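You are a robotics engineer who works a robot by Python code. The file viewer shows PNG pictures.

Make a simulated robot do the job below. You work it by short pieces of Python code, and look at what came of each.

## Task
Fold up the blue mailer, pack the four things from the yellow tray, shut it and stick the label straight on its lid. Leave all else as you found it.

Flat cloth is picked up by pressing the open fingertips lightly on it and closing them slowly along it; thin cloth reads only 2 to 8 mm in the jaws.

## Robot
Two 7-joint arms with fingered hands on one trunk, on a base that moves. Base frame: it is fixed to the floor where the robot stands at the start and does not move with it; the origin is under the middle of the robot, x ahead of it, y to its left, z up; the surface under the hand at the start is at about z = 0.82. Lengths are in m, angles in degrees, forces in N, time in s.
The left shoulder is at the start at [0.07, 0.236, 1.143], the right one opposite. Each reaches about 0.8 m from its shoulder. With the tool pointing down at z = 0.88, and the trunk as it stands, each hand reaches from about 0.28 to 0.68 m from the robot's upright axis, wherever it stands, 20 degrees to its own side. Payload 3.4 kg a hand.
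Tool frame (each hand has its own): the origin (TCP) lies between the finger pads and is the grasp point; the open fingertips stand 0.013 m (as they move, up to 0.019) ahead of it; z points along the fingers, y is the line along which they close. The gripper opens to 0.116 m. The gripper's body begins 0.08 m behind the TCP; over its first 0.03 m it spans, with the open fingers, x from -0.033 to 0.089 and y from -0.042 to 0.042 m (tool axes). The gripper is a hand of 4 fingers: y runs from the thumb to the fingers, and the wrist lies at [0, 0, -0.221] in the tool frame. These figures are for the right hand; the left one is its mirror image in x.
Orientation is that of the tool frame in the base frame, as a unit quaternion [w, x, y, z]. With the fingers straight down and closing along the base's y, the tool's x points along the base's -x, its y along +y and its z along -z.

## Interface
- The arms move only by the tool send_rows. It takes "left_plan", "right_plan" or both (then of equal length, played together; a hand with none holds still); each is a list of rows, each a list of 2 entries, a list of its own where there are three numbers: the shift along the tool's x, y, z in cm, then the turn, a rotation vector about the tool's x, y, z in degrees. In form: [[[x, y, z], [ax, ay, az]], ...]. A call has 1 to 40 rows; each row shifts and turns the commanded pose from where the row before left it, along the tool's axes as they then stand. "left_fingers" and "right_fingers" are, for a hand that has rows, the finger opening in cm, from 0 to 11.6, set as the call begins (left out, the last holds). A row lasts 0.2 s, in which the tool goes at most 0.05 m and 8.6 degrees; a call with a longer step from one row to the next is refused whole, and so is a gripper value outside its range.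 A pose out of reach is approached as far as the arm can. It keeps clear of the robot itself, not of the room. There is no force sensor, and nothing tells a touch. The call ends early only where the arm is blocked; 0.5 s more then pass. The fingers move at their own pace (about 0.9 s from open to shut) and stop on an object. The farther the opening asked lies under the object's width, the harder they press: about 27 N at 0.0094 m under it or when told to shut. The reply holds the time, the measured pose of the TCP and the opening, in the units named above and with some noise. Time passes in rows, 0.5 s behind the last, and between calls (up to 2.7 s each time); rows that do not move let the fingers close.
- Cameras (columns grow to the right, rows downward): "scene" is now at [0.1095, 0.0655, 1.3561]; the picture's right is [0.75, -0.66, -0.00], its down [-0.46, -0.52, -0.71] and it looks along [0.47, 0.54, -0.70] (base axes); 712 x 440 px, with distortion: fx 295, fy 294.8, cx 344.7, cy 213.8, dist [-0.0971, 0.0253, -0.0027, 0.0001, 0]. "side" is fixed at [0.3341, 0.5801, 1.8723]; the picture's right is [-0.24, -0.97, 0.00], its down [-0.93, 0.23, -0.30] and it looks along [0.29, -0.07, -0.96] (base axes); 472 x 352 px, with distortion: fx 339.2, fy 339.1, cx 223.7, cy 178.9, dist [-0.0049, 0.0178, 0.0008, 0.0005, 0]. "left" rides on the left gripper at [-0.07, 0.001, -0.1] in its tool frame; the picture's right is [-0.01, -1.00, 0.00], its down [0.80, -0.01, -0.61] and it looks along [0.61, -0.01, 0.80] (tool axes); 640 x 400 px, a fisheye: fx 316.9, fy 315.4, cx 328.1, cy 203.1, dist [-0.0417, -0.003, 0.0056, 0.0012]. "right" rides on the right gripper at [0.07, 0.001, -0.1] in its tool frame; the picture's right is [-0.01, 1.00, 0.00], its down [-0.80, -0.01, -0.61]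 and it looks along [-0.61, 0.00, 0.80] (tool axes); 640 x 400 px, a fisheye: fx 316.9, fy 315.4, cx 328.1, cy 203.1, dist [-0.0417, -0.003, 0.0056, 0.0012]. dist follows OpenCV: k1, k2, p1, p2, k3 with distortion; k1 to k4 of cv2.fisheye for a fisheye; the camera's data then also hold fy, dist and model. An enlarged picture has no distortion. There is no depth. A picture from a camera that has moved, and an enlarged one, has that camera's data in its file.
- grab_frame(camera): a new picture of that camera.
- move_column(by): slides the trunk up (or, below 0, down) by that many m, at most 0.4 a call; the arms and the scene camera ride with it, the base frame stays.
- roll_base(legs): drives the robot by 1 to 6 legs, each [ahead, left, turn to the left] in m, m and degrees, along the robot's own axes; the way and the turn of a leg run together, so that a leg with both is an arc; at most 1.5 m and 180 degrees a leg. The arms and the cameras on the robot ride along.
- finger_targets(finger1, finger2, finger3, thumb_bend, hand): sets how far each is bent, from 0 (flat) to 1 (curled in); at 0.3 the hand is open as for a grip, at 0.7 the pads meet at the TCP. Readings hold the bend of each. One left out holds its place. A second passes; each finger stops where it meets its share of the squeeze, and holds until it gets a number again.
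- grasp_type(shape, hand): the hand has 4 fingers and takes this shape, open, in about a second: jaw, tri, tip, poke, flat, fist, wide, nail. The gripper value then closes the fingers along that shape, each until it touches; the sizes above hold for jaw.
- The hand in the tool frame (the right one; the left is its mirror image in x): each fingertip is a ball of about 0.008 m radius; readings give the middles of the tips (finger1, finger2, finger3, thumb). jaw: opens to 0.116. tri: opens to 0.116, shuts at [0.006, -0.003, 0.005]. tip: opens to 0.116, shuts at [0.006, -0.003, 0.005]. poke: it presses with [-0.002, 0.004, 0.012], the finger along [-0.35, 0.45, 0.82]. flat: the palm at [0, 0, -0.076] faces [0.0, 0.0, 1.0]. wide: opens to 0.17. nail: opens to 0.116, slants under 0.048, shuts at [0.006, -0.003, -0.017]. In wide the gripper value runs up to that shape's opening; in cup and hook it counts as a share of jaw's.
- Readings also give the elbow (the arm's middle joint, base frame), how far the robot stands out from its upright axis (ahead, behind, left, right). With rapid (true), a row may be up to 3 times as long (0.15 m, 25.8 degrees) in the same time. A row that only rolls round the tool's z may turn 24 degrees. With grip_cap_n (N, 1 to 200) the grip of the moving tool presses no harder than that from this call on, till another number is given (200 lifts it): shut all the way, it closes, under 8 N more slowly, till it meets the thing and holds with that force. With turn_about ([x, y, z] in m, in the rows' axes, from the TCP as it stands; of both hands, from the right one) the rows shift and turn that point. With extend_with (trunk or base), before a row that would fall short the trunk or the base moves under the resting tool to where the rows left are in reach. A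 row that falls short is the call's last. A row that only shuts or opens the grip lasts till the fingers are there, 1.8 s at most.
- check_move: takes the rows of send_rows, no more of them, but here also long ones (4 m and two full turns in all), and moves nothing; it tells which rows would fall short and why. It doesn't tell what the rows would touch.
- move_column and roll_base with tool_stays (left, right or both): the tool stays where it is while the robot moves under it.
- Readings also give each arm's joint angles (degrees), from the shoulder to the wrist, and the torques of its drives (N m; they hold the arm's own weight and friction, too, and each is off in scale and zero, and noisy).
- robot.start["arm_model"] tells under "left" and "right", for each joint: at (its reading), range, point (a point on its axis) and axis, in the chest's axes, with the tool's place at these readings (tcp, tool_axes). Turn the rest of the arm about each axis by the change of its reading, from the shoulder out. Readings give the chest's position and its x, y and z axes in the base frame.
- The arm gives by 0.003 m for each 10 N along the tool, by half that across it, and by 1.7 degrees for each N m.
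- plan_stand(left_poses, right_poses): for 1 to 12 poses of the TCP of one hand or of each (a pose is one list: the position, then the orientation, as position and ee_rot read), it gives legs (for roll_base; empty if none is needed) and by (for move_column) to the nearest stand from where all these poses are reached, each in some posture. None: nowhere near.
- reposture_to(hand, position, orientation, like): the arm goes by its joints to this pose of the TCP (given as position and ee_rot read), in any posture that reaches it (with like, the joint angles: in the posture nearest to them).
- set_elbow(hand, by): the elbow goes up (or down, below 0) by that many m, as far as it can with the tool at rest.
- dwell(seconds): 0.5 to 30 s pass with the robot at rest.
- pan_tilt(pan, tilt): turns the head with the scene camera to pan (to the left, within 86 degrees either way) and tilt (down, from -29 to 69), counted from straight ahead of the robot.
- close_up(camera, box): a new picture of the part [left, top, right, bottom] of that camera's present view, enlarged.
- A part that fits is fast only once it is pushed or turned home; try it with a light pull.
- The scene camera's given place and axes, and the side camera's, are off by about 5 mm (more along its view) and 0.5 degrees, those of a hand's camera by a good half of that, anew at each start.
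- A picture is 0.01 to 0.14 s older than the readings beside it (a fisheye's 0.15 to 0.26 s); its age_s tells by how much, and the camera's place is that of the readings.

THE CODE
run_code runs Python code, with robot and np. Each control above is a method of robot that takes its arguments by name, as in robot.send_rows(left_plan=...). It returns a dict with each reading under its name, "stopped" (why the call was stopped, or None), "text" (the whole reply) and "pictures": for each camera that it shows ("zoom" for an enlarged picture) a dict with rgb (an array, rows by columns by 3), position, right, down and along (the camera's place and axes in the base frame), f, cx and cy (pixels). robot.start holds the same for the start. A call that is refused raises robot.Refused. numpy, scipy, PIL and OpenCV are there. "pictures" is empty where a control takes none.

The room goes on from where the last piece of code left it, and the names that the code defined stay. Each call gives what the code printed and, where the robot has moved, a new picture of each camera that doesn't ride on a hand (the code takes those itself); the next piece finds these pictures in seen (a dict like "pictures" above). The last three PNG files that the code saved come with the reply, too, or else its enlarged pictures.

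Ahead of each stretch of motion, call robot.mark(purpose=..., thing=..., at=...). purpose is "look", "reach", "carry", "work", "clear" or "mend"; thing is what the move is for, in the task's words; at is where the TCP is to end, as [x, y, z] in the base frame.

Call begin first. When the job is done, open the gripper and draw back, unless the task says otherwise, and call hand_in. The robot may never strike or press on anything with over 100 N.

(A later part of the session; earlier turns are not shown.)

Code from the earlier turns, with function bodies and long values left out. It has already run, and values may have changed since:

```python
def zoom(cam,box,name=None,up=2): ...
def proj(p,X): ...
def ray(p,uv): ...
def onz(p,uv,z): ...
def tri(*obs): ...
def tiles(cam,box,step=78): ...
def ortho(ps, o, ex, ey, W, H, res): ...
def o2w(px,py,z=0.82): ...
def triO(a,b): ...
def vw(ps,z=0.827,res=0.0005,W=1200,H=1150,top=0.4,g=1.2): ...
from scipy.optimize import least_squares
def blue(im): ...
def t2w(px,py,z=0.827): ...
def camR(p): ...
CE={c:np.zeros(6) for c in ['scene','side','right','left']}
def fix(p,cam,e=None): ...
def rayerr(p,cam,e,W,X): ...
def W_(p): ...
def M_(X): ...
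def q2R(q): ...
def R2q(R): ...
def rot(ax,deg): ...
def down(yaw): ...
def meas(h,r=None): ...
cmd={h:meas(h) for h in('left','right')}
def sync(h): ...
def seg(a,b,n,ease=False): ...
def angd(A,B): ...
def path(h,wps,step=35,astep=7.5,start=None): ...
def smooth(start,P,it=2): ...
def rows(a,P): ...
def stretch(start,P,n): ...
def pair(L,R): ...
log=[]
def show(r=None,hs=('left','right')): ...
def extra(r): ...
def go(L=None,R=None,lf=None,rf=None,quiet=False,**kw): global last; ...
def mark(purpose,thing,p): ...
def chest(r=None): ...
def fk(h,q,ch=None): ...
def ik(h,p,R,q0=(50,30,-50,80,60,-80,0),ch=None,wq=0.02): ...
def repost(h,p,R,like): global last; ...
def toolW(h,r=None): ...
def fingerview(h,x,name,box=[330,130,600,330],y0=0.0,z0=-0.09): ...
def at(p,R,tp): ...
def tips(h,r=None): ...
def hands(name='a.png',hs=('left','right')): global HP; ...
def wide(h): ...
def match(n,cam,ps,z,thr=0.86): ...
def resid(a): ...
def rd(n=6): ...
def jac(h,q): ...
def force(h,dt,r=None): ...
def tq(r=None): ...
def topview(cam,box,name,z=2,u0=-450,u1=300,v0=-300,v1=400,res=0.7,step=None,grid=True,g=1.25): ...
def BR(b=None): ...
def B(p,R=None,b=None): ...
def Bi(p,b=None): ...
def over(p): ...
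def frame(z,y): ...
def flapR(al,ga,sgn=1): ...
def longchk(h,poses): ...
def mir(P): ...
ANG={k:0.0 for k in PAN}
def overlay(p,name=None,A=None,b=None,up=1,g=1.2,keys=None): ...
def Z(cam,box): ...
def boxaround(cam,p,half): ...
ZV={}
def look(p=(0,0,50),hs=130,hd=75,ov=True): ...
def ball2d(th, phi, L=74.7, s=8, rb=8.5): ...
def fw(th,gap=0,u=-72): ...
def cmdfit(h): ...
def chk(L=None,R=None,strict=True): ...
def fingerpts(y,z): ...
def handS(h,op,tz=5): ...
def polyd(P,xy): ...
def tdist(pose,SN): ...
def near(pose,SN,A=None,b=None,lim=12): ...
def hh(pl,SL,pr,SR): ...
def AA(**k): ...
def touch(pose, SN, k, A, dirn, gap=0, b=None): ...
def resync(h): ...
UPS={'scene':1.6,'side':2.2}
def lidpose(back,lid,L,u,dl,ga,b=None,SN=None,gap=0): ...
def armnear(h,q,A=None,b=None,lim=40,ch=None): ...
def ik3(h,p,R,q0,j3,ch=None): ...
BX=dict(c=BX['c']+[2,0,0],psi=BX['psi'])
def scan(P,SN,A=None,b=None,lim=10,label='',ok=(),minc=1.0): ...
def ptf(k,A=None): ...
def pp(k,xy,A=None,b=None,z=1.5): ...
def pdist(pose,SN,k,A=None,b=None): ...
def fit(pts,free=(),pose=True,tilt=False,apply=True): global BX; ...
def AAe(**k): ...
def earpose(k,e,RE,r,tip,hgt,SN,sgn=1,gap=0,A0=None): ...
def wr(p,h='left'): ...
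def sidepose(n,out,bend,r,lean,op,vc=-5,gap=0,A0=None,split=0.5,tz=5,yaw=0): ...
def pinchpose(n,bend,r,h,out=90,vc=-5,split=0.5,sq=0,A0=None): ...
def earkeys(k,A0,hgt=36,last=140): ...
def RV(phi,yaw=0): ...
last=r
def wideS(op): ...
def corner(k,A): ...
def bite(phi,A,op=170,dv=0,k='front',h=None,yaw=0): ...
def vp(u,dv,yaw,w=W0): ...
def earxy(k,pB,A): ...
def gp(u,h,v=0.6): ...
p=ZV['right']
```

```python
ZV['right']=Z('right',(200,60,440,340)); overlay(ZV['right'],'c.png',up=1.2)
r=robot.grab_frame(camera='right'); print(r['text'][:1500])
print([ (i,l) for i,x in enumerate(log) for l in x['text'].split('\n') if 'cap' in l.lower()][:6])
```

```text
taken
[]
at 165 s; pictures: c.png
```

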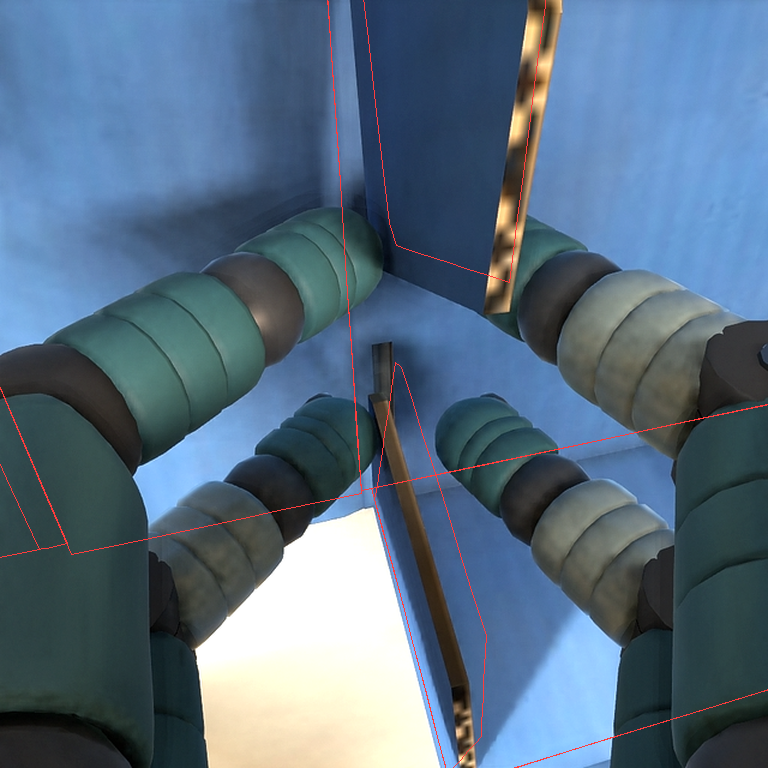

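```python
print(UPS)
UPS['right']=1.2
BX0=dict(BX); ANG0=dict(ANG)
def f(x):
    b=dict(c=BX['c']+np.array([x[0],x[1],0]),psi=BX['psi']); A=AA(feR=90+x[2],beR=90+x[3]); o=[]
    for k,xy,px in(('feR',(186.6,-83),(392,268)),('feR',(186.6,-133),(497,313)),('beR',(186.6,83),(378,398)),('beR',(186.6,133.5),(461,690)),('base',(111.5,25),(382,345))):
        oo,d=ray(ZV['right'],(np.array(px)+.5)/1.2-.5); o.append(np.cross(d,W_(pp(k,xy,A,b,z=3 if k=='base' else 1.5))-oo)*1000)
    return np.concatenate(o)
s=least_squares(f,np.zeros(4)); print(s.x.round(1),np.linalg.norm(s.fun.reshape(-1,3),axis=1).round(1))
for t,k in zip(tips('right'),('feR','beR','beR','feR')): print(k,earxy(k,Bi(t)-[0,s.x[1],0],ANG))
```

```text
{'scene': 1.6, 'side': 2.2, 'left': 2}
[-0.7  5.  -1.3 -4.7] [0.8 1.2 0.7 4.1 1. ]
feR (array([65.9, 22.6, 12.7]), 0.0)
beR (array([73.1, 18.3, 12.2]), 1.5)
beR (array([70.4, 12.3, -8.3]), 0.0)
feR (array([64.7, 16.9, -7.8]), 0.0)
at 165 s; pictures: none, as the robot has not moved
```

```python
go(None,[gp(115,42,0.6),gp(115,41.5,4.3),gp(115,41.5,4.3)],rf=12,grip_cap_n=200,quiet=True)
go(None,[gp(115,41.5,4.3)]*3,rf=0)
print([np.round(Bi(t),1) for t in tips('right')])
ZV['right']=Z('right',(200,60,440,340)); overlay(ZV['right'],'c.png',up=1.2)
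```

```text
>> right joints allow a turn about the tool's z of: [210.0, -140.0]
  >> right joints allow a turn about the tool's z of: [210.0, -140.0]
left at [-239.9   -7.3   80.7] err [-0.4 -0.3  1.2] ang 0.1 open 55.8 q [34.2, 50.5, -49.4, 106.0, 81.9, -72.0, -53.5] tq [7.35, 2.64, 4.18, 2.26, -0.21, -0.19, -0.04]
right at [-1.9 -2.  46.2] err [-1.7  0.7 -0.1] ang 0.3 open 11.0 q [60.3, 44.9, -83.4, 102.7, 75.1, -67.0, -33.0] tq [10.61, -0.2, 5.61, 1.72, 0.62, 0.35, 0.0]
[array([111. , -13.8,  45.6]), array([107.9,  24. ,  46.2]), array([120.7,  24.2,  42.3]), array([122.2, -13.4,  43.2])]
at 168 s; pictures: scene, side, c.png
```

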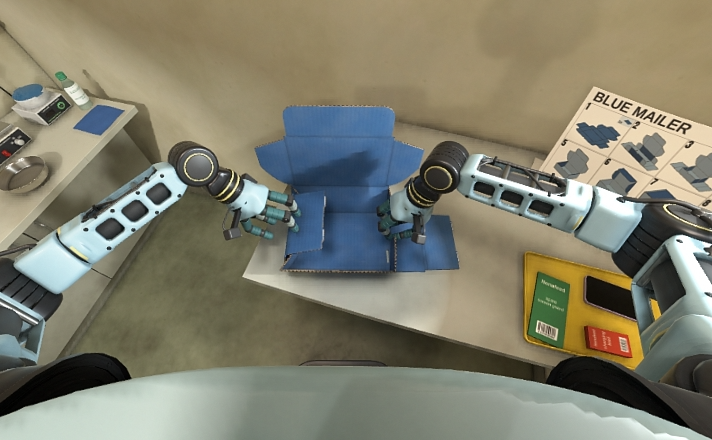

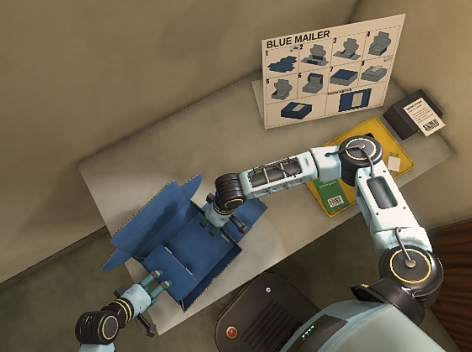

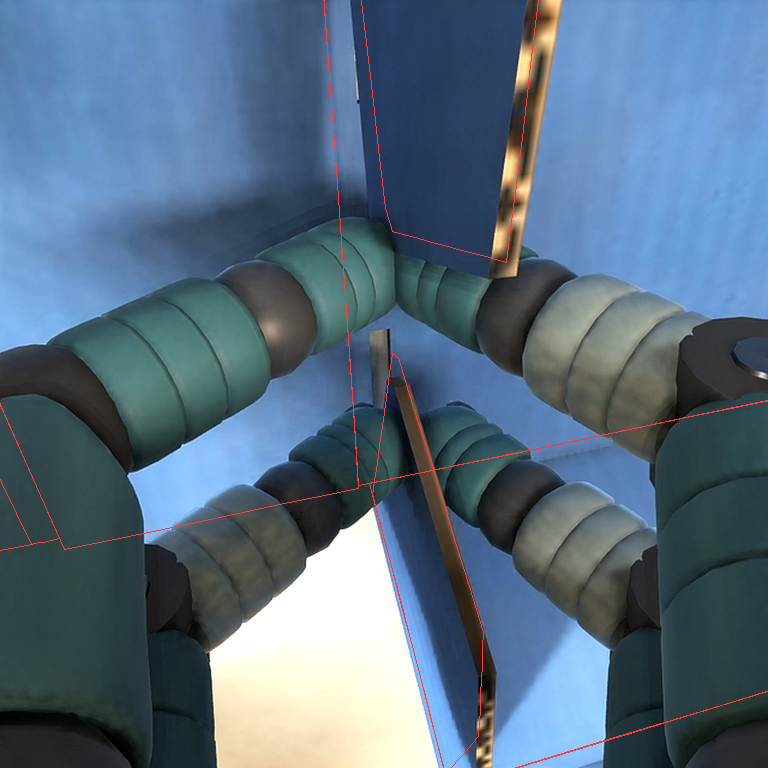

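```python
zoom('right',(290,100,380,190),'a.png',up=1)
bx=boxaround('scene',B((115,0,45)),32); zoom('scene',bx,'b.png',up=1)
look((0,0,50),hs=150,hd=85) if False else None
print(last['right_fingertips'],last['right_bend'])
def f(x):
    b=dict(c=BX['c']+np.array([x[0],x[1],0]),psi=BX['psi']); A=AA(feR=90+x[2],beR=90+x[3],front=ANG['front']+x[4],back=ANG['back']+x[5]); o=[]
    for k,xy,px in(('feR',(186.6,-83),(400,250)),('feR',(186.6,-133),(505,277)),('beR',(186.6,83),(400,379)),('beR',(162,145.5),(487,675)),('base',(111.5,25),(380,330)),('base',(111.5,-25),(362,101))):
        oo,d=ray(ZV['right'],(np.array(px)+.5)/1.2-.5); o.append(np.cross(d,W_(pp(k,xy,A,b,z=3 if k=='base' else 1.5))-oo)*1000)
    return np.r_[np.concatenate(o),0.05*x]
s=least_squares(f,np.zeros(6)); print(s.x.round(1),np.linalg.norm(s.fun[:18].reshape(-1,3),axis=1).round(1))
A=AA(feR=90+s.x[2],beR=90+s.x[3],front=ANG['front']+s.x[4],back=ANG['back']+s.x[5])
for t,k in zip(tips('right'),('feR','beR','beR','feR')): print(k,earxy(k,Bi(t)-[s.x[0],s.x[1],0],A))
```

```text
[[0.0188, 0.0033, 0.0016], [-0.019, 0.0066, 0.0018], [-0.0193, -0.0068, 0.002], [0.0183, -0.0081, 0.0009]] [0.73, 0.71, 0.71, 0.67]
[-0.3  2.9 -0.1  1.3 -1.1  4.4] [0.8 0.6 6.6 6.5 0.9 2.1]
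feR (array([71.4, 19.1,  5.3]), 0.0)
beR (array([66.2, 25.4,  6.8]), 0.0)
beR (array([64.5, 21.8, -6. ]), 0.0)
feR (array([70.9, 16.7, -5.9]), 0.0)
at 168 s; pictures: a.png, b.png
```

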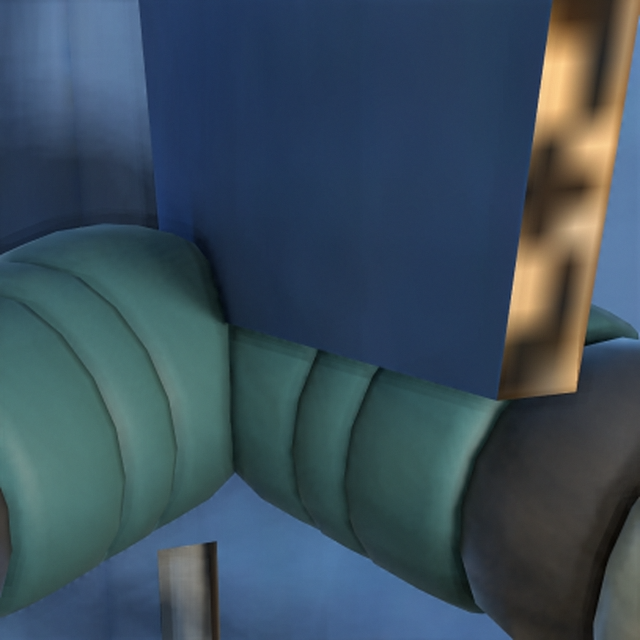

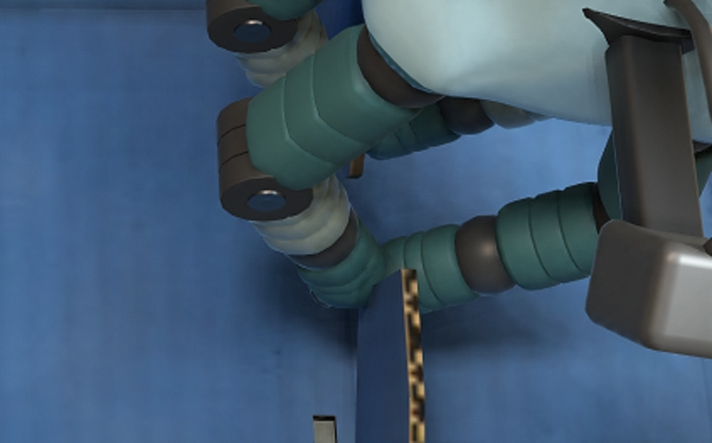

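```python
mark('mend','right ears of the mailer',gp(115,38,2.3)[0])
go(None,[gp(115,41.5,4.3),gp(115.5,39.5,3),gp(116,38,2.0),gp(116,38,2.0)],rf=12,quiet=True)
go(None,[gp(116,38,2.0)]*3,rf=0,grip_cap_n=16)
print([np.round(Bi(t),1) for t in tips('right')]); print(last['right_fingertips'],last['right_bend'])
ZV['right']=Z('right',(260,90,400,260)); overlay(ZV['right'],'c.png',up=1.2)
bx=boxaround('scene',B((115,0,45)),32); p=zoom('scene',bx,'b.png',up=1)
```

```text
>> right joints allow a turn about the tool's z of: [210.0, -140.0]
  >> right joints allow a turn about the tool's z of: [210.0, -140.0]
left at [-239.7   -7.8   80.4] err [-0.3 -0.8  0.9] ang 0.1 open 55.7 q [34.3, 50.4, -49.5, 105.9, 81.9, -72.1, -53.5] tq [7.54, 3.07, 4.62, 2.25, -0.2, -0.15, -0.08]
right at [ 0.9 -3.6 45.4] err [0.2 1.5 2.6] ang 0.2 open 9.5 q [60.0, 45.3, -83.5, 103.0, 74.9, -66.7, -33.2] tq [7.74, -0.46, 3.36, 1.34, 0.7, -0.13, 0.0]
[array([115.6, -14.9,  46.1]), array([109.4,  22.2,  45.8]), array([122.7,  23.1,  41.8]), array([122.9, -14.6,  42.7])]
[[0.0183, 0.002, -0.0001], [-0.0187, 0.008, 0.0019], [-0.0196, -0.0059, 0.002], [0.0181, -0.006, 0.0011]] [0.74, 0.71, 0.72, 0.68]
at 170 s; pictures: scene, side, c.png, b.png
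```

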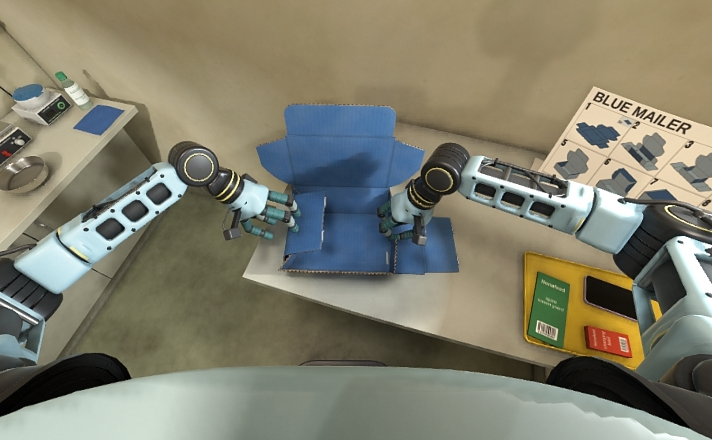

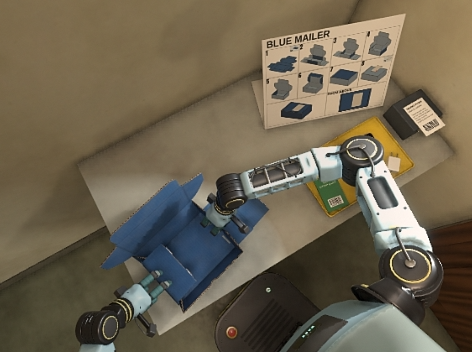

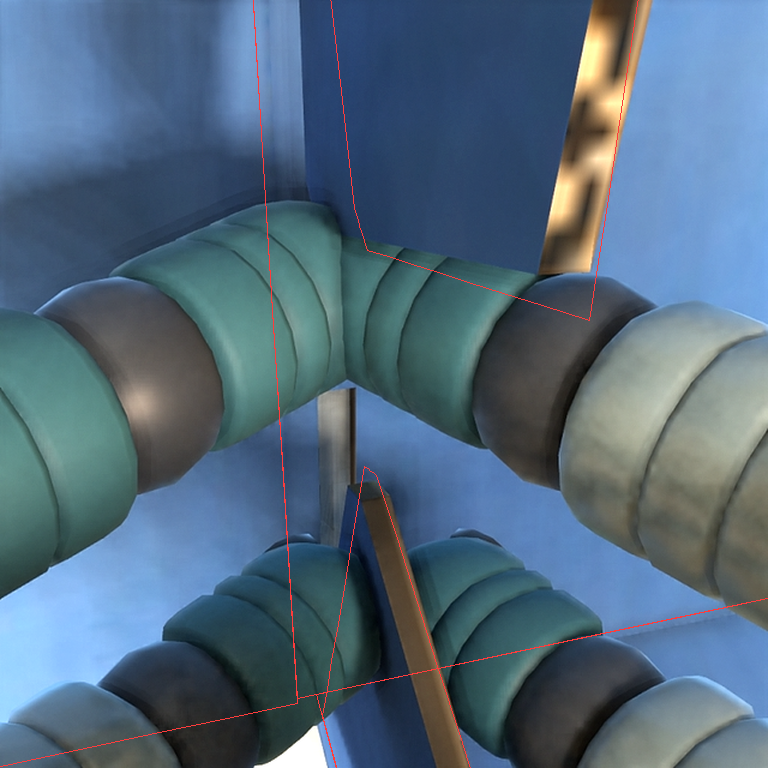

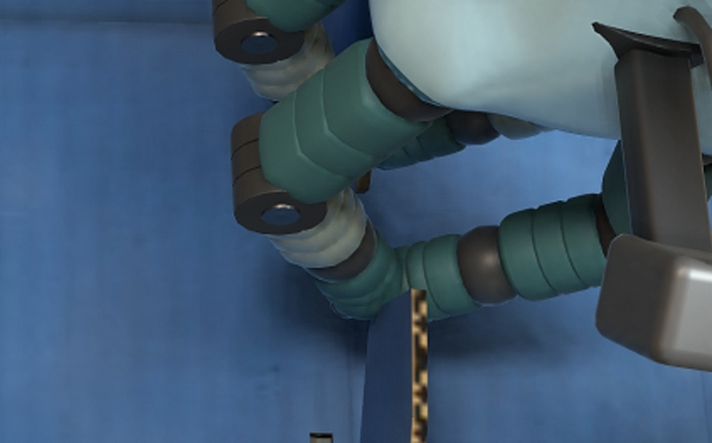

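```python
for r in log[-6:]: print(r['time_s'],r['right_opening'],np.round(np.array(r['right_fingertips'])*1000,1)[:,1:].tolist(),r['right_bend'],np.round(meas('right',r)[0],1))
look((0,0,50),hs=150,hd=85)
```

```text
163.7 0.0457 [[30.6, 5.0], [30.9, 4.7], [-31.4, 4.9], [-30.6, 6.1]] [0.54, 0.54, 0.54, 0.54] [11.9 -3.8 48.4]
165.3 0.0033 [[11.2, 5.2], [10.9, 4.5], [-10.6, 5.1], [-10.1, 5.0]] [0.68, 0.68, 0.68, 0.69] [-0.6 -5.4 47.7]
166.8 0.0103 [[7.6, 3.2], [8.4, 2.2], [-8.5, 3.4], [-10.9, 3.3]] [0.71, 0.7, 0.7, 0.66] [-1.4 -0.8 47.6]
167.9 0.011 [[3.3, 1.6], [6.6, 1.8], [-6.8, 2.0], [-8.1, 0.9]] [0.73, 0.71, 0.71, 0.67] [-1.9 -2.  46.2]
169.4 0.0127 [[4.9, 0.4], [9.0, 2.8], [-7.7, 2.8], [-6.7, 1.4]] [0.72, 0.7, 0.71, 0.67] [ 0.6 -3.4 45.5]
170.4 0.0095 [[2.0, -0.1], [8.0, 1.9], [-5.9, 2.0], [-6.0, 1.1]] [0.74, 0.71, 0.72, 0.68] [ 0.9 -3.6 45.4]
at 170 s; pictures: a.png, b.png
```

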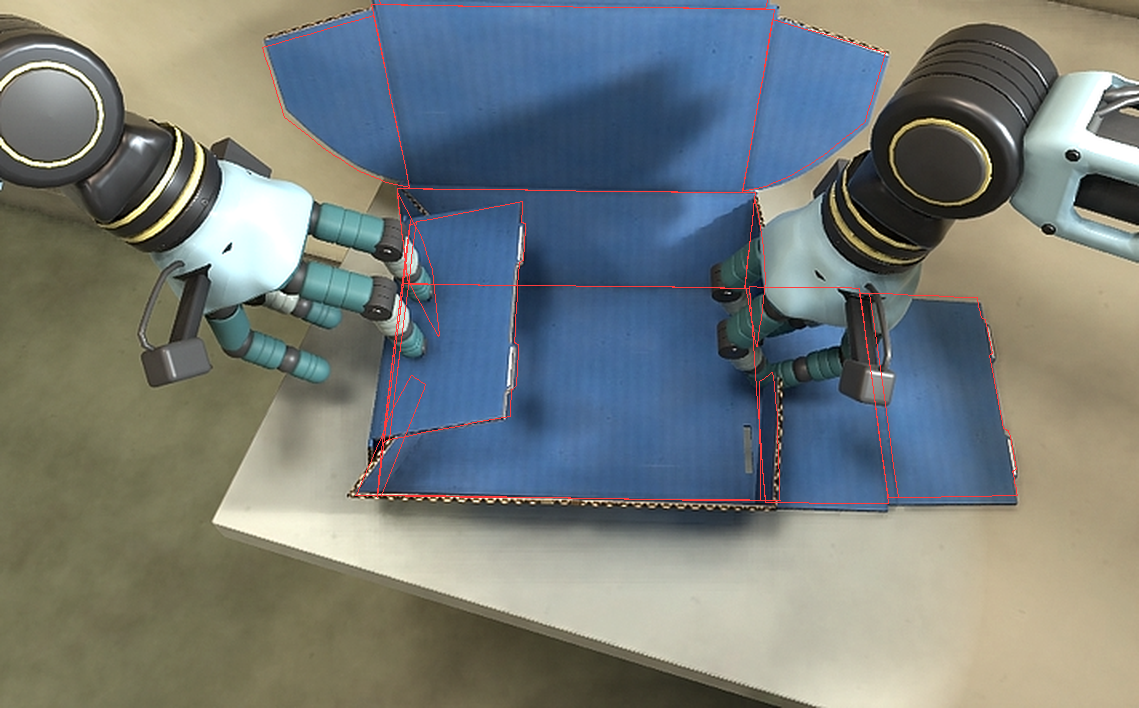

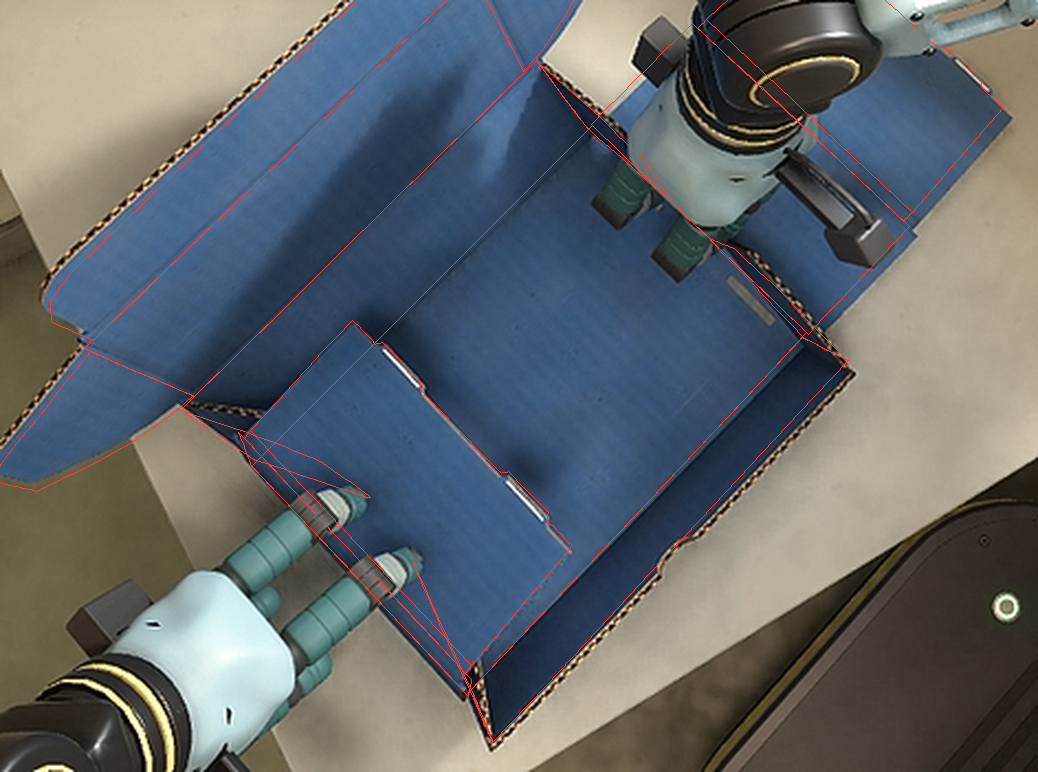

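```python
g=gp(119,37.5,0)
go(None,[cmd['right'],cmd['right'],g,g,g],rf=30)
print([np.round(Bi(t),1) for t in tips('right')]); print(last['right_fingertips'],last['right_bend'])
look((0,0,50),hs=150,hd=85)
ZV['right']=Z('right',(240,40,400,340)); overlay(ZV['right'],'c.png',up=1.6); UPS['right']=1.6
```

```text
>> right joints allow a turn about the tool's z of: [210.0, -140.0]
left at [-239.6   -7.7   80.1] err [-0.1 -0.8  0.6] ang 0.1 open 55.8 q [34.3, 50.4, -49.5, 105.9, 81.8, -72.1, -53.5] tq [8.18, 2.6, 4.88, 2.05, -0.16, -0.16, -0.02]
right at [ 3.3 -6.  43. ] err [-0.4  1.1  0.7] ang 0.2 open 31.3 q [59.6, 46.0, -83.6, 103.7, 74.6, -66.3, -33.1] tq [9.46, 0.76, 5.24, 0.83, 0.43, 0.13, 0.02]
[array([ 97.3, -17.5,  45.3]), array([97.2, 19.9, 45. ]), array([141.7,  20.4,  31.9]), array([140.7, -18.1,  31.6])]
[[0.0187, 0.0224, 0.0041], [-0.0187, 0.0225, 0.0044], [-0.0194, -0.0239, 0.0046], [0.0192, -0.0231, 0.0052]] [0.6, 0.6, 0.59, 0.6]
at 172 s; pictures: scene, side, a.png, b.png, c.png
```

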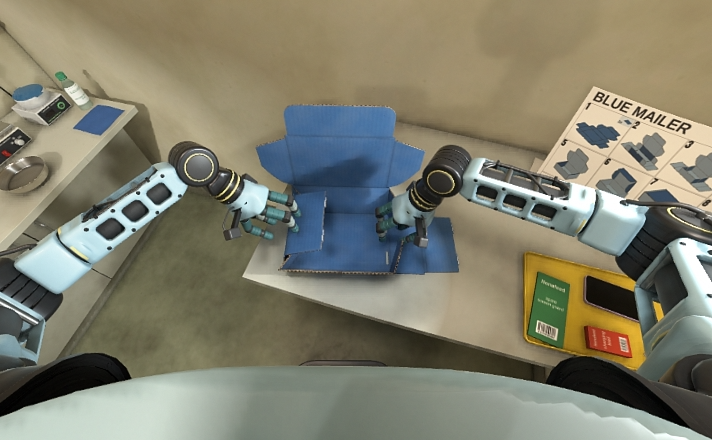

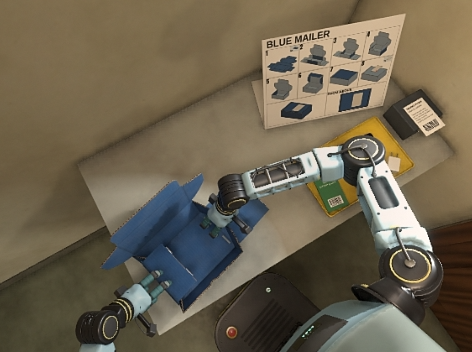

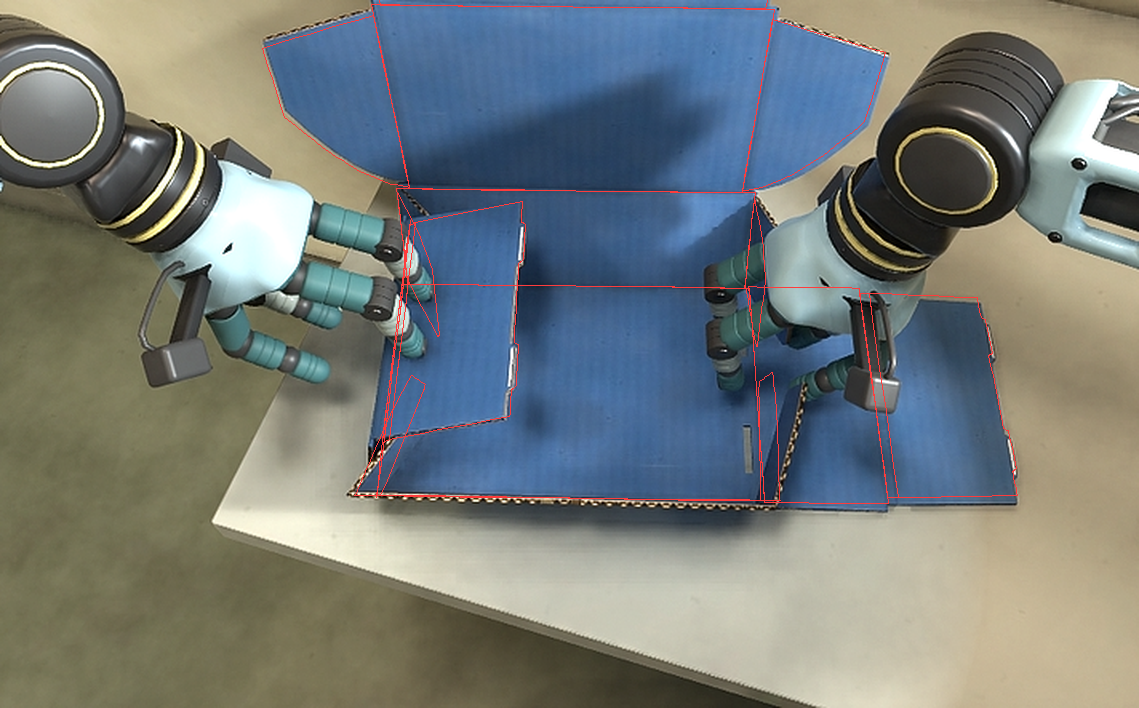

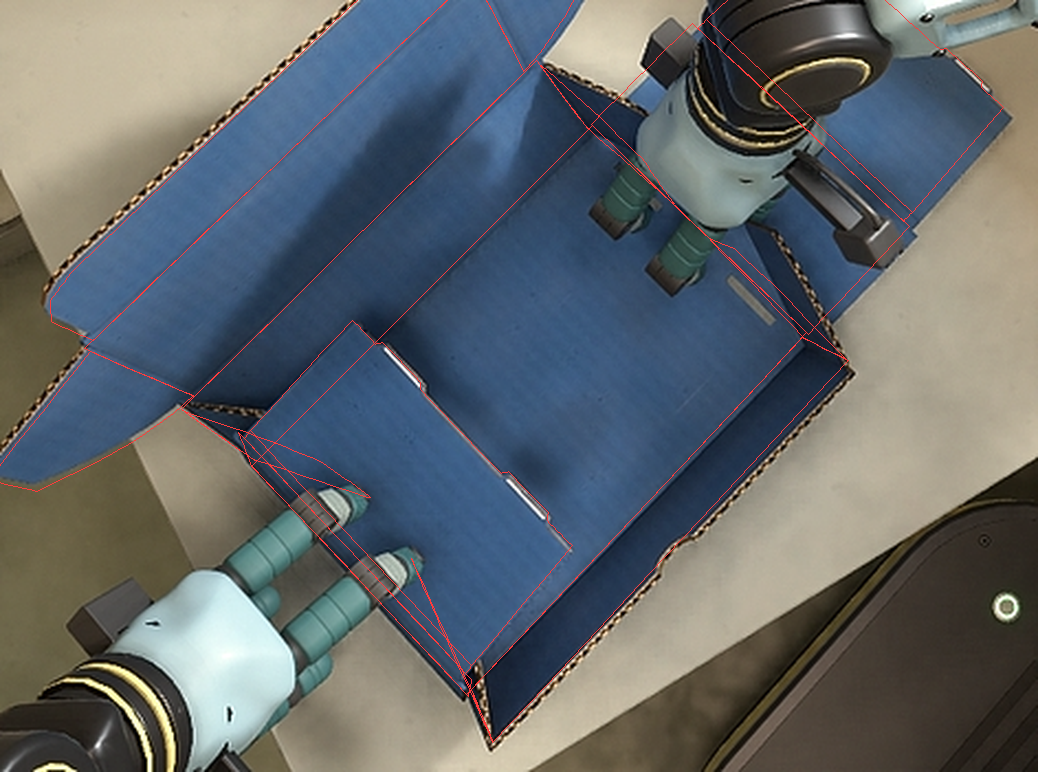

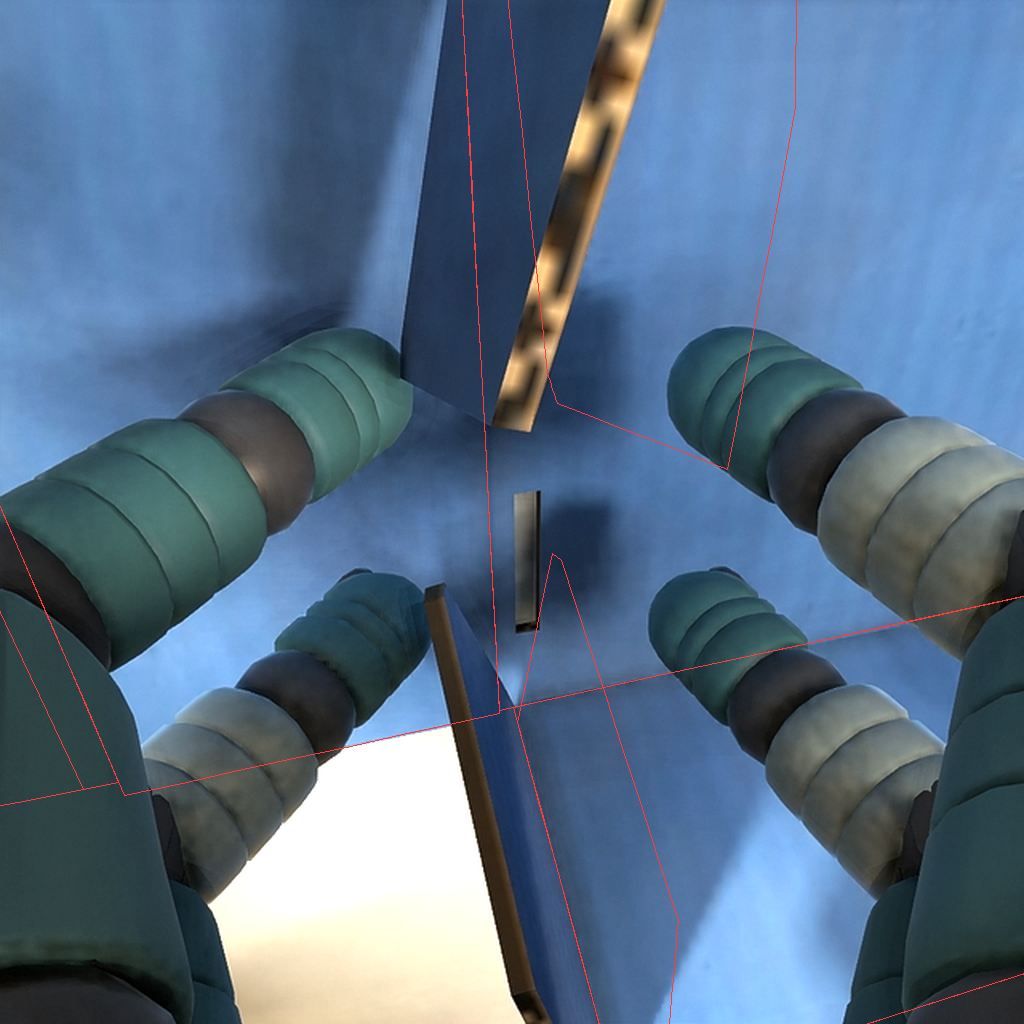

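```python
fit([('side','front',(115,-150.7),(851,374)),('side','front',(-115,-150.7),(491,747)),('side','back',(115,151.2),(543,63)),('side','back',(-115,151.2),(182,406)),('scene','front',(115,-150.7),(776,507)),('scene','front',(-115,-150.7),(350,494)),('scene','back',(115,151.2),(757,194)),('scene','back',(-115,151.2),(399,187)),
 ('side','inR',(272.2,-70.4),(1011,118)),('scene','inR',(272.2,-70.4),(1016,503)),('side','outR',(193,-77),(914,237)),('scene','outR',(193,-77),(887,511)),('side','base',(111.5,-25),(730,279)),('side','base',(111.5,-56),(772,322)),('scene','base',(111.5,-25),(746,426)),('scene','base',(111.5,-56),(748,472)),
 ('side','inL',(-272.2,70.4),(353,323)),('side','inL',(-272.2,-70.4),(567,550)),('scene','inL',(-272.2,70.4),(522,202)),('scene','inL',(-272.2,-70.4),(506,418)),('side','outL',(-193,77),(236,434)),('scene','flL',(-172,270),(263,41)),('scene','flR',(172,270),(888,54))],free=['front','back','outL','inL','lid'])
obs=(('feR',(186.6,-83),(409,376)),('feR',(186.6,-133),(512,429)),('beR',(186.6,83),(435,588)),('beR',(186.6,133.5),(525,993)),('base',(111.5,25),(527,491)),('base',(111.5,56),(527,632)),('base',(115,76),(518,706)))
def f(x):
    b=dict(c=BX['c']+np.array([x[0],x[1],x[6]]),psi=BX['psi']); A=AA(feR=75+x[2],beR=75+x[3],front=ANG['front']+x[4],back=ANG['back']+x[5]); o=[]
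    for k,xy,px in obs:
        oo,d=ray(ZV['right'],(np.array(px)+.5)/1.6-.5); o.append(np.cross(d,W_(pp(k,xy,A,b,z=3 if k=='base' else 1.5))-oo)*1000)
    return np.r_[np.concatenate(o),np.array([.02,.02,.02,.02,.5,.5,.3])*x]
s=least_squares(f,np.zeros(7)); print(s.x.round(1),np.linalg.norm(s.fun[:21].reshape(-1,3),axis=1).round(1))
A=AA(feR=90,beR=90,front=ANG['front']+s.x[4],back=ANG['back']+s.x[5])
T=[Bi(t)-[s.x[0],s.x[1],s.x[6]] for t in tips('right')]; print(np.round(T,1))
for hh_ in(34,36,38,40):
    print(hh_,earxy('feR',[115,(T[0][1]+T[3][1])/2,hh_],A)[0],earxy('beR',[115,(T[1][1]+T[2][1])/2,hh_],A)[0])
```

```text
c [-117.5   -6.1    0. ] psi -2.0 {'front': 68.7, 'back': 67.1, 'outL': 100.6, 'inL': 24.0, 'lid': 17.8} res [1.3 0.9 0.5 0.4 0.5 0.7 1.6 0.5 0.9 0.9 0.8 0.6 1.8 0.8 1.1 1.3 0.5 1.
 0.5 0.8 0.6 1.5 0.4]
[ 0.6 -1.8 -0.6 -0.5  0.4 -1.3  3. ] [0.3 0.2 0.4 0.5 0.6 0.7 1. ]
[[ 97.7 -12.8  42.3]
 [ 97.   24.6  42. ]
 [141.5  25.8  28.9]
 [141.2 -12.7  28.6]]
34 [70.7  7.8  1.5] [59.7  8.9  1.5]
36 [71.4  9.7  1.5] [60.5 10.7  1.5]
38 [72.1 11.6  1.5] [61.3 12.5  1.5]
40 [72.8 13.4  1.5] [62.1 14.4  1.5]
at 172 s; pictures: none, as the robot has not moved
```

```python
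g0=cmd['right']; g1=(g0[0]+BR()@[3,-5.4,0],g0[1]); g2=(g0[0]+BR()@[-3,-5.4,0],g0[1])
go(None,[g1,g1],quiet=True)
go(None,[g1,g1,g1,g2,g2,g2],rf=0,grip_cap_n=18)
print([np.round(Bi(t),1) for t in tips('right')]); print(last['right_fingertips'],last['right_bend'])
ZV['right']=Z('right',(260,90,400,260)); overlay(ZV['right'],'c.png',up=1.2)
bx=boxaround('scene',B((115,0,45)),32); p=zoom('scene',bx,'b.png',up=1)
```

```text
>> right joints allow a turn about the tool's z of: [210.0, -140.0]
  >> right joints allow a turn about the tool's z of: [210.0, -140.0]
left at [-239.8   -7.7   80.2] err [-0.3 -0.8  0.7] ang 0.1 open 55.9 q [34.3, 50.4, -49.5, 106.0, 81.9, -72.1, -53.5] tq [7.95, 3.24, 4.78, 2.3, -0.13, 0.04, -0.02]
right at [ -1.  -11.8  42.6] err [-1.5  0.6  0.3] ang 0.3 open 0.1 q [59.4, 46.0, -83.7, 104.8, 73.8, -66.5, -31.8] tq [10.36, -0.49, 6.04, 1.87, 0.51, 0.5, 0.06]
[array([106.2, -21.6,  41.1]), array([107.3,  17.5,  41.1]), array([120.6,  17. ,  37.4]), array([119.6, -21.2,  37.7])]
[[0.0199, 0.0099, 0.0044], [-0.0192, 0.0084, 0.0039], [-0.0185, -0.0054, 0.0038], [0.0196, -0.004, 0.004]] [0.69, 0.7, 0.71, 0.7]
at 175 s; pictures: scene, side, c.png, b.png
```

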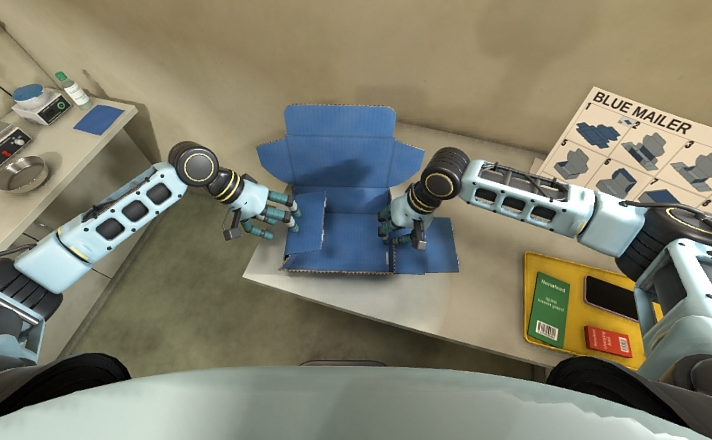

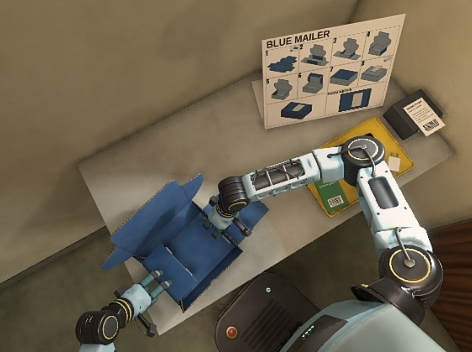

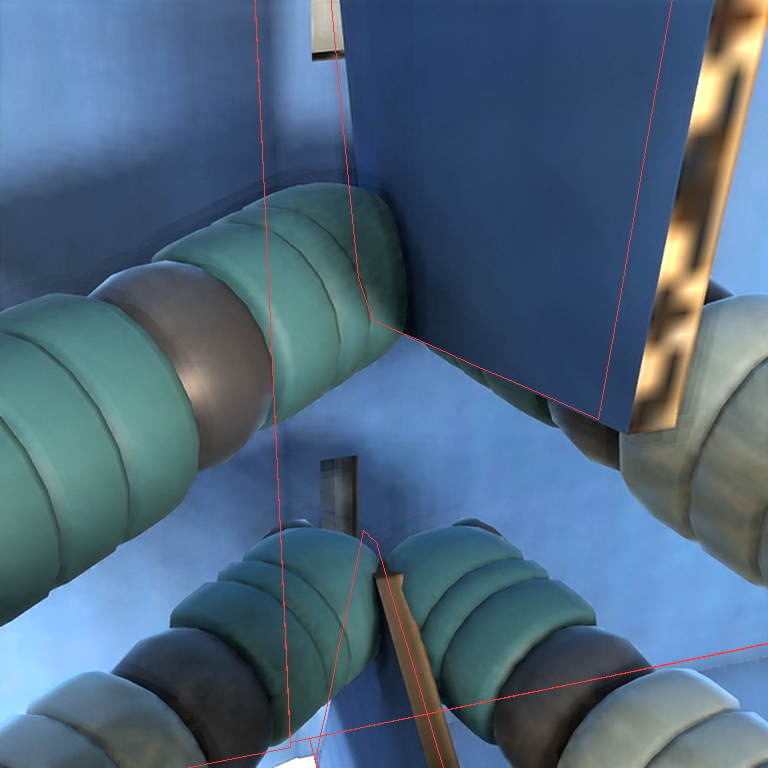

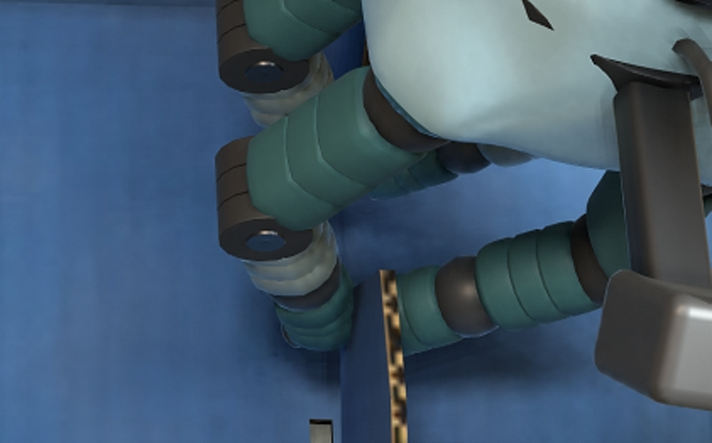

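```python
mark('work','front and back walls of the mailer',cmd['right'][0]+[0,0,-25])
g=cmd['right']
go(None,path('right',[(g[0]+[0,0,-10],g[1])],step=3.5),quiet=True)
go(None,path('right',[(g[0]+[0,0,-24],g[1])],step=3.5),grip_cap_n=200)
print([np.round(Bi(t),1) for t in tips('right')]); print(last['right_fingertips'],last['right_bend'])
look((0,0,50),hs=150,hd=85,ov=False); hands('c.png')
```

```text
>> right joints allow a turn about the tool's z of: [210.0, -140.0]
  >> right joints allow a turn about the tool's z of: [210.0, -140.0]
left at [-241.9   -8.5   81.3] err [-2.5 -1.5  1.8] ang 0.3 open 55.3 q [34.4, 50.2, -49.5, 105.5, 81.8, -72.1, -53.6] tq [7.47, 2.53, 4.48, 3.21, 0.28, -0.04, -0.14]
right at [ -4.7 -12.6  31. ] err [-5.2 -0.2 12.7] ang 0.7 open 1.0 q [57.9, 45.1, -83.9, 102.7, 73.3, -64.4, -33.1] tq [0.85, 5.59, -3.59, -4.82, -1.79, -1.68, -0.13]
[array([100.3, -21.3,  29.8]), array([102.9,  16.3,  29.4]), array([114.7,  16.8,  28. ]), array([112. , -18.2,  31.1])]
[[0.0186, 0.012, 0.0048], [-0.019, 0.009, 0.0044], [-0.0193, -0.0027, 0.0024], [0.0156, 0.0011, 0.0002]] [0.67, 0.69, 0.73, 0.75]
at 178 s; pictures: scene, side, a.png, b.png, c.png
```

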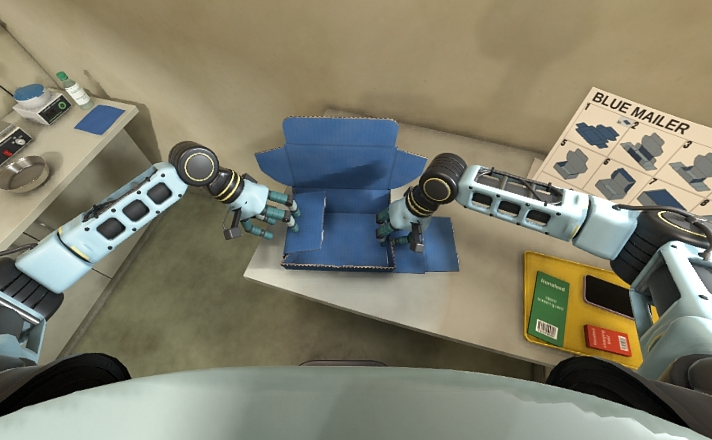

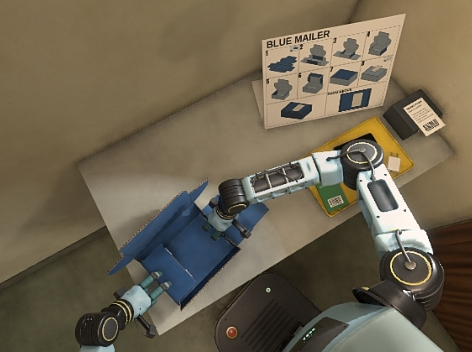

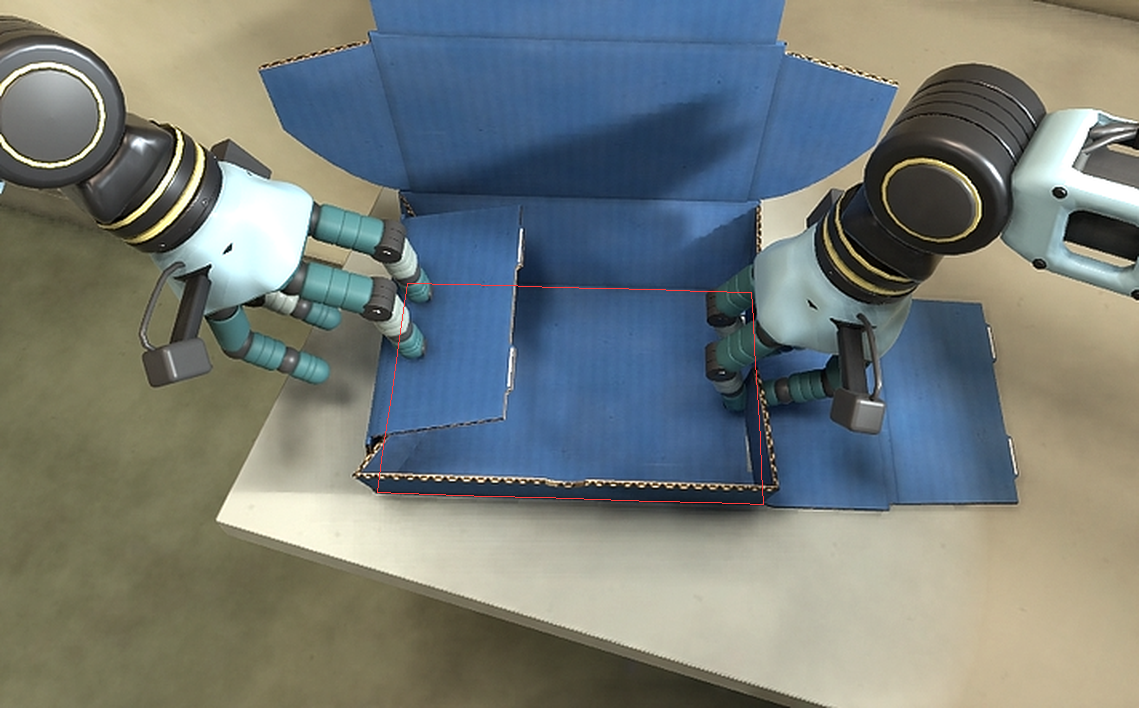

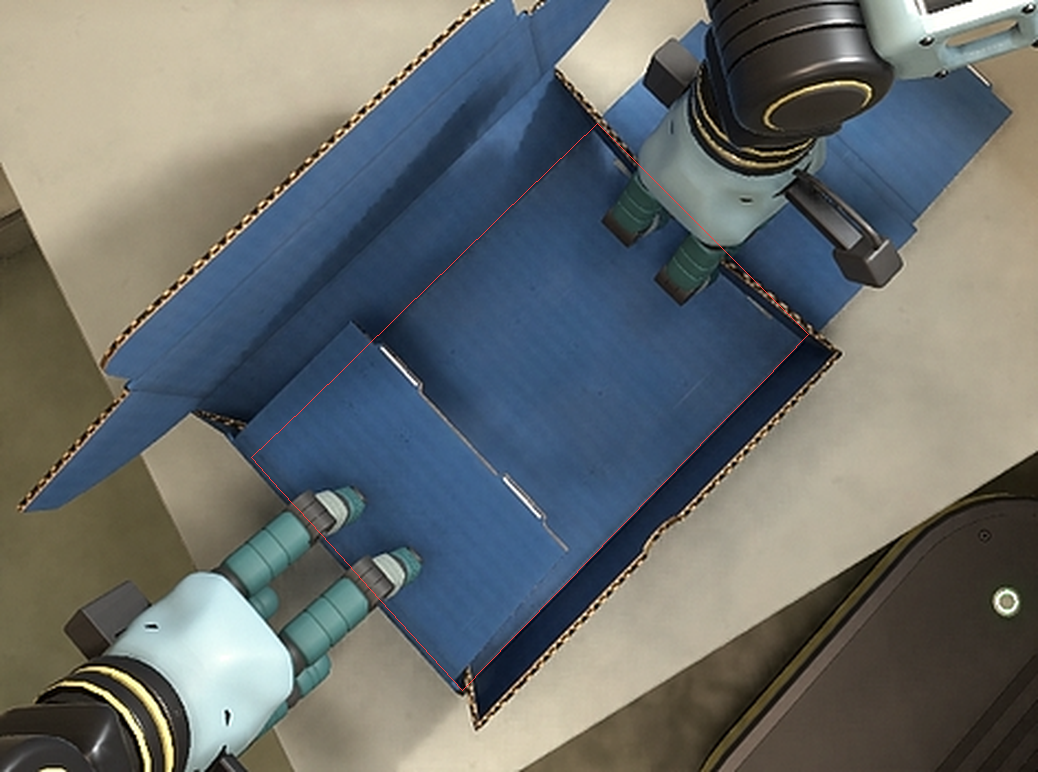

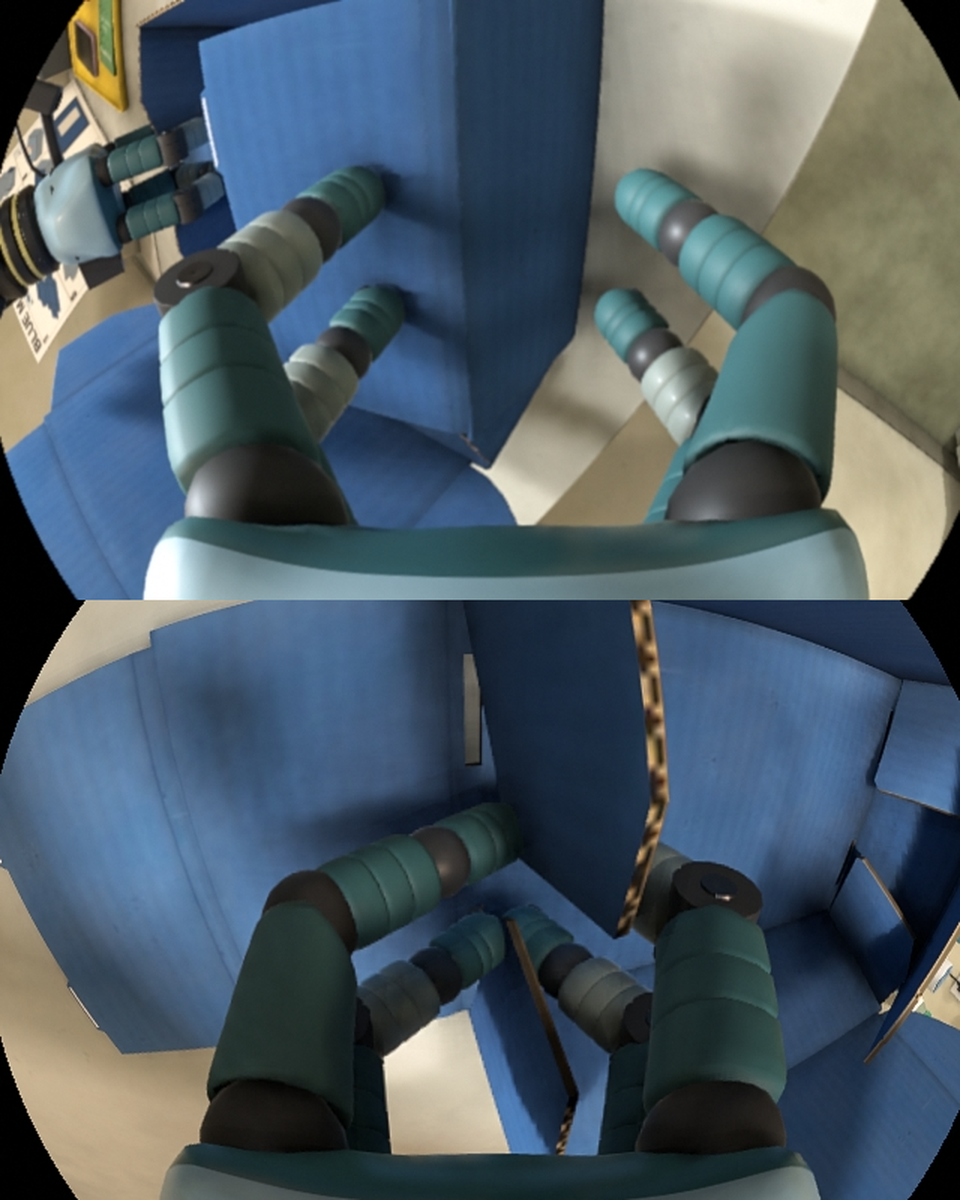

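```python
g=cmd['right']
go(None,[g,g,g],rf=0,grip_cap_n=12)
print([np.round(Bi(t),1) for t in tips('right')]); print(last['right_fingertips'],last['right_bend'])
look((0,0,50),hs=150,hd=85,ov=False); hands('c.png')
```

```text
>> right joints allow a turn about the tool's z of: [210.0, -140.0]
left at [-241.1   -7.7   80.1] err [-1.6 -0.7  0.6] ang 0.1 open 55.7 q [34.4, 50.2, -49.5, 105.6, 81.9, -72.3, -53.6] tq [8.69, 1.86, 5.12, 2.93, 0.21, 0.27, -0.08]
right at [ -2.1 -10.7  25.1] err [-2.7  1.7  6.8] ang 0.4 open 0.0 q [57.5, 44.9, -84.2, 102.1, 73.0, -64.1, -33.3] tq [4.92, 2.6, 0.9, -1.72, -0.77, -0.65, -0.05]
[array([101.4, -20.4,  24.3]), array([102.3,  18.1,  23.4]), array([116.2,  18.6,  22.9]), array([113.5, -17.6,  23.8])]
[[0.0198, 0.0135, 0.0048], [-0.0188, 0.0119, 0.0052], [-0.0191, -0.0016, 0.0018], [0.0171, 0.0017, 0.0019]] [0.66, 0.68, 0.73, 0.73]
at 179 s; pictures: scene, side, a.png, b.png, c.png
```

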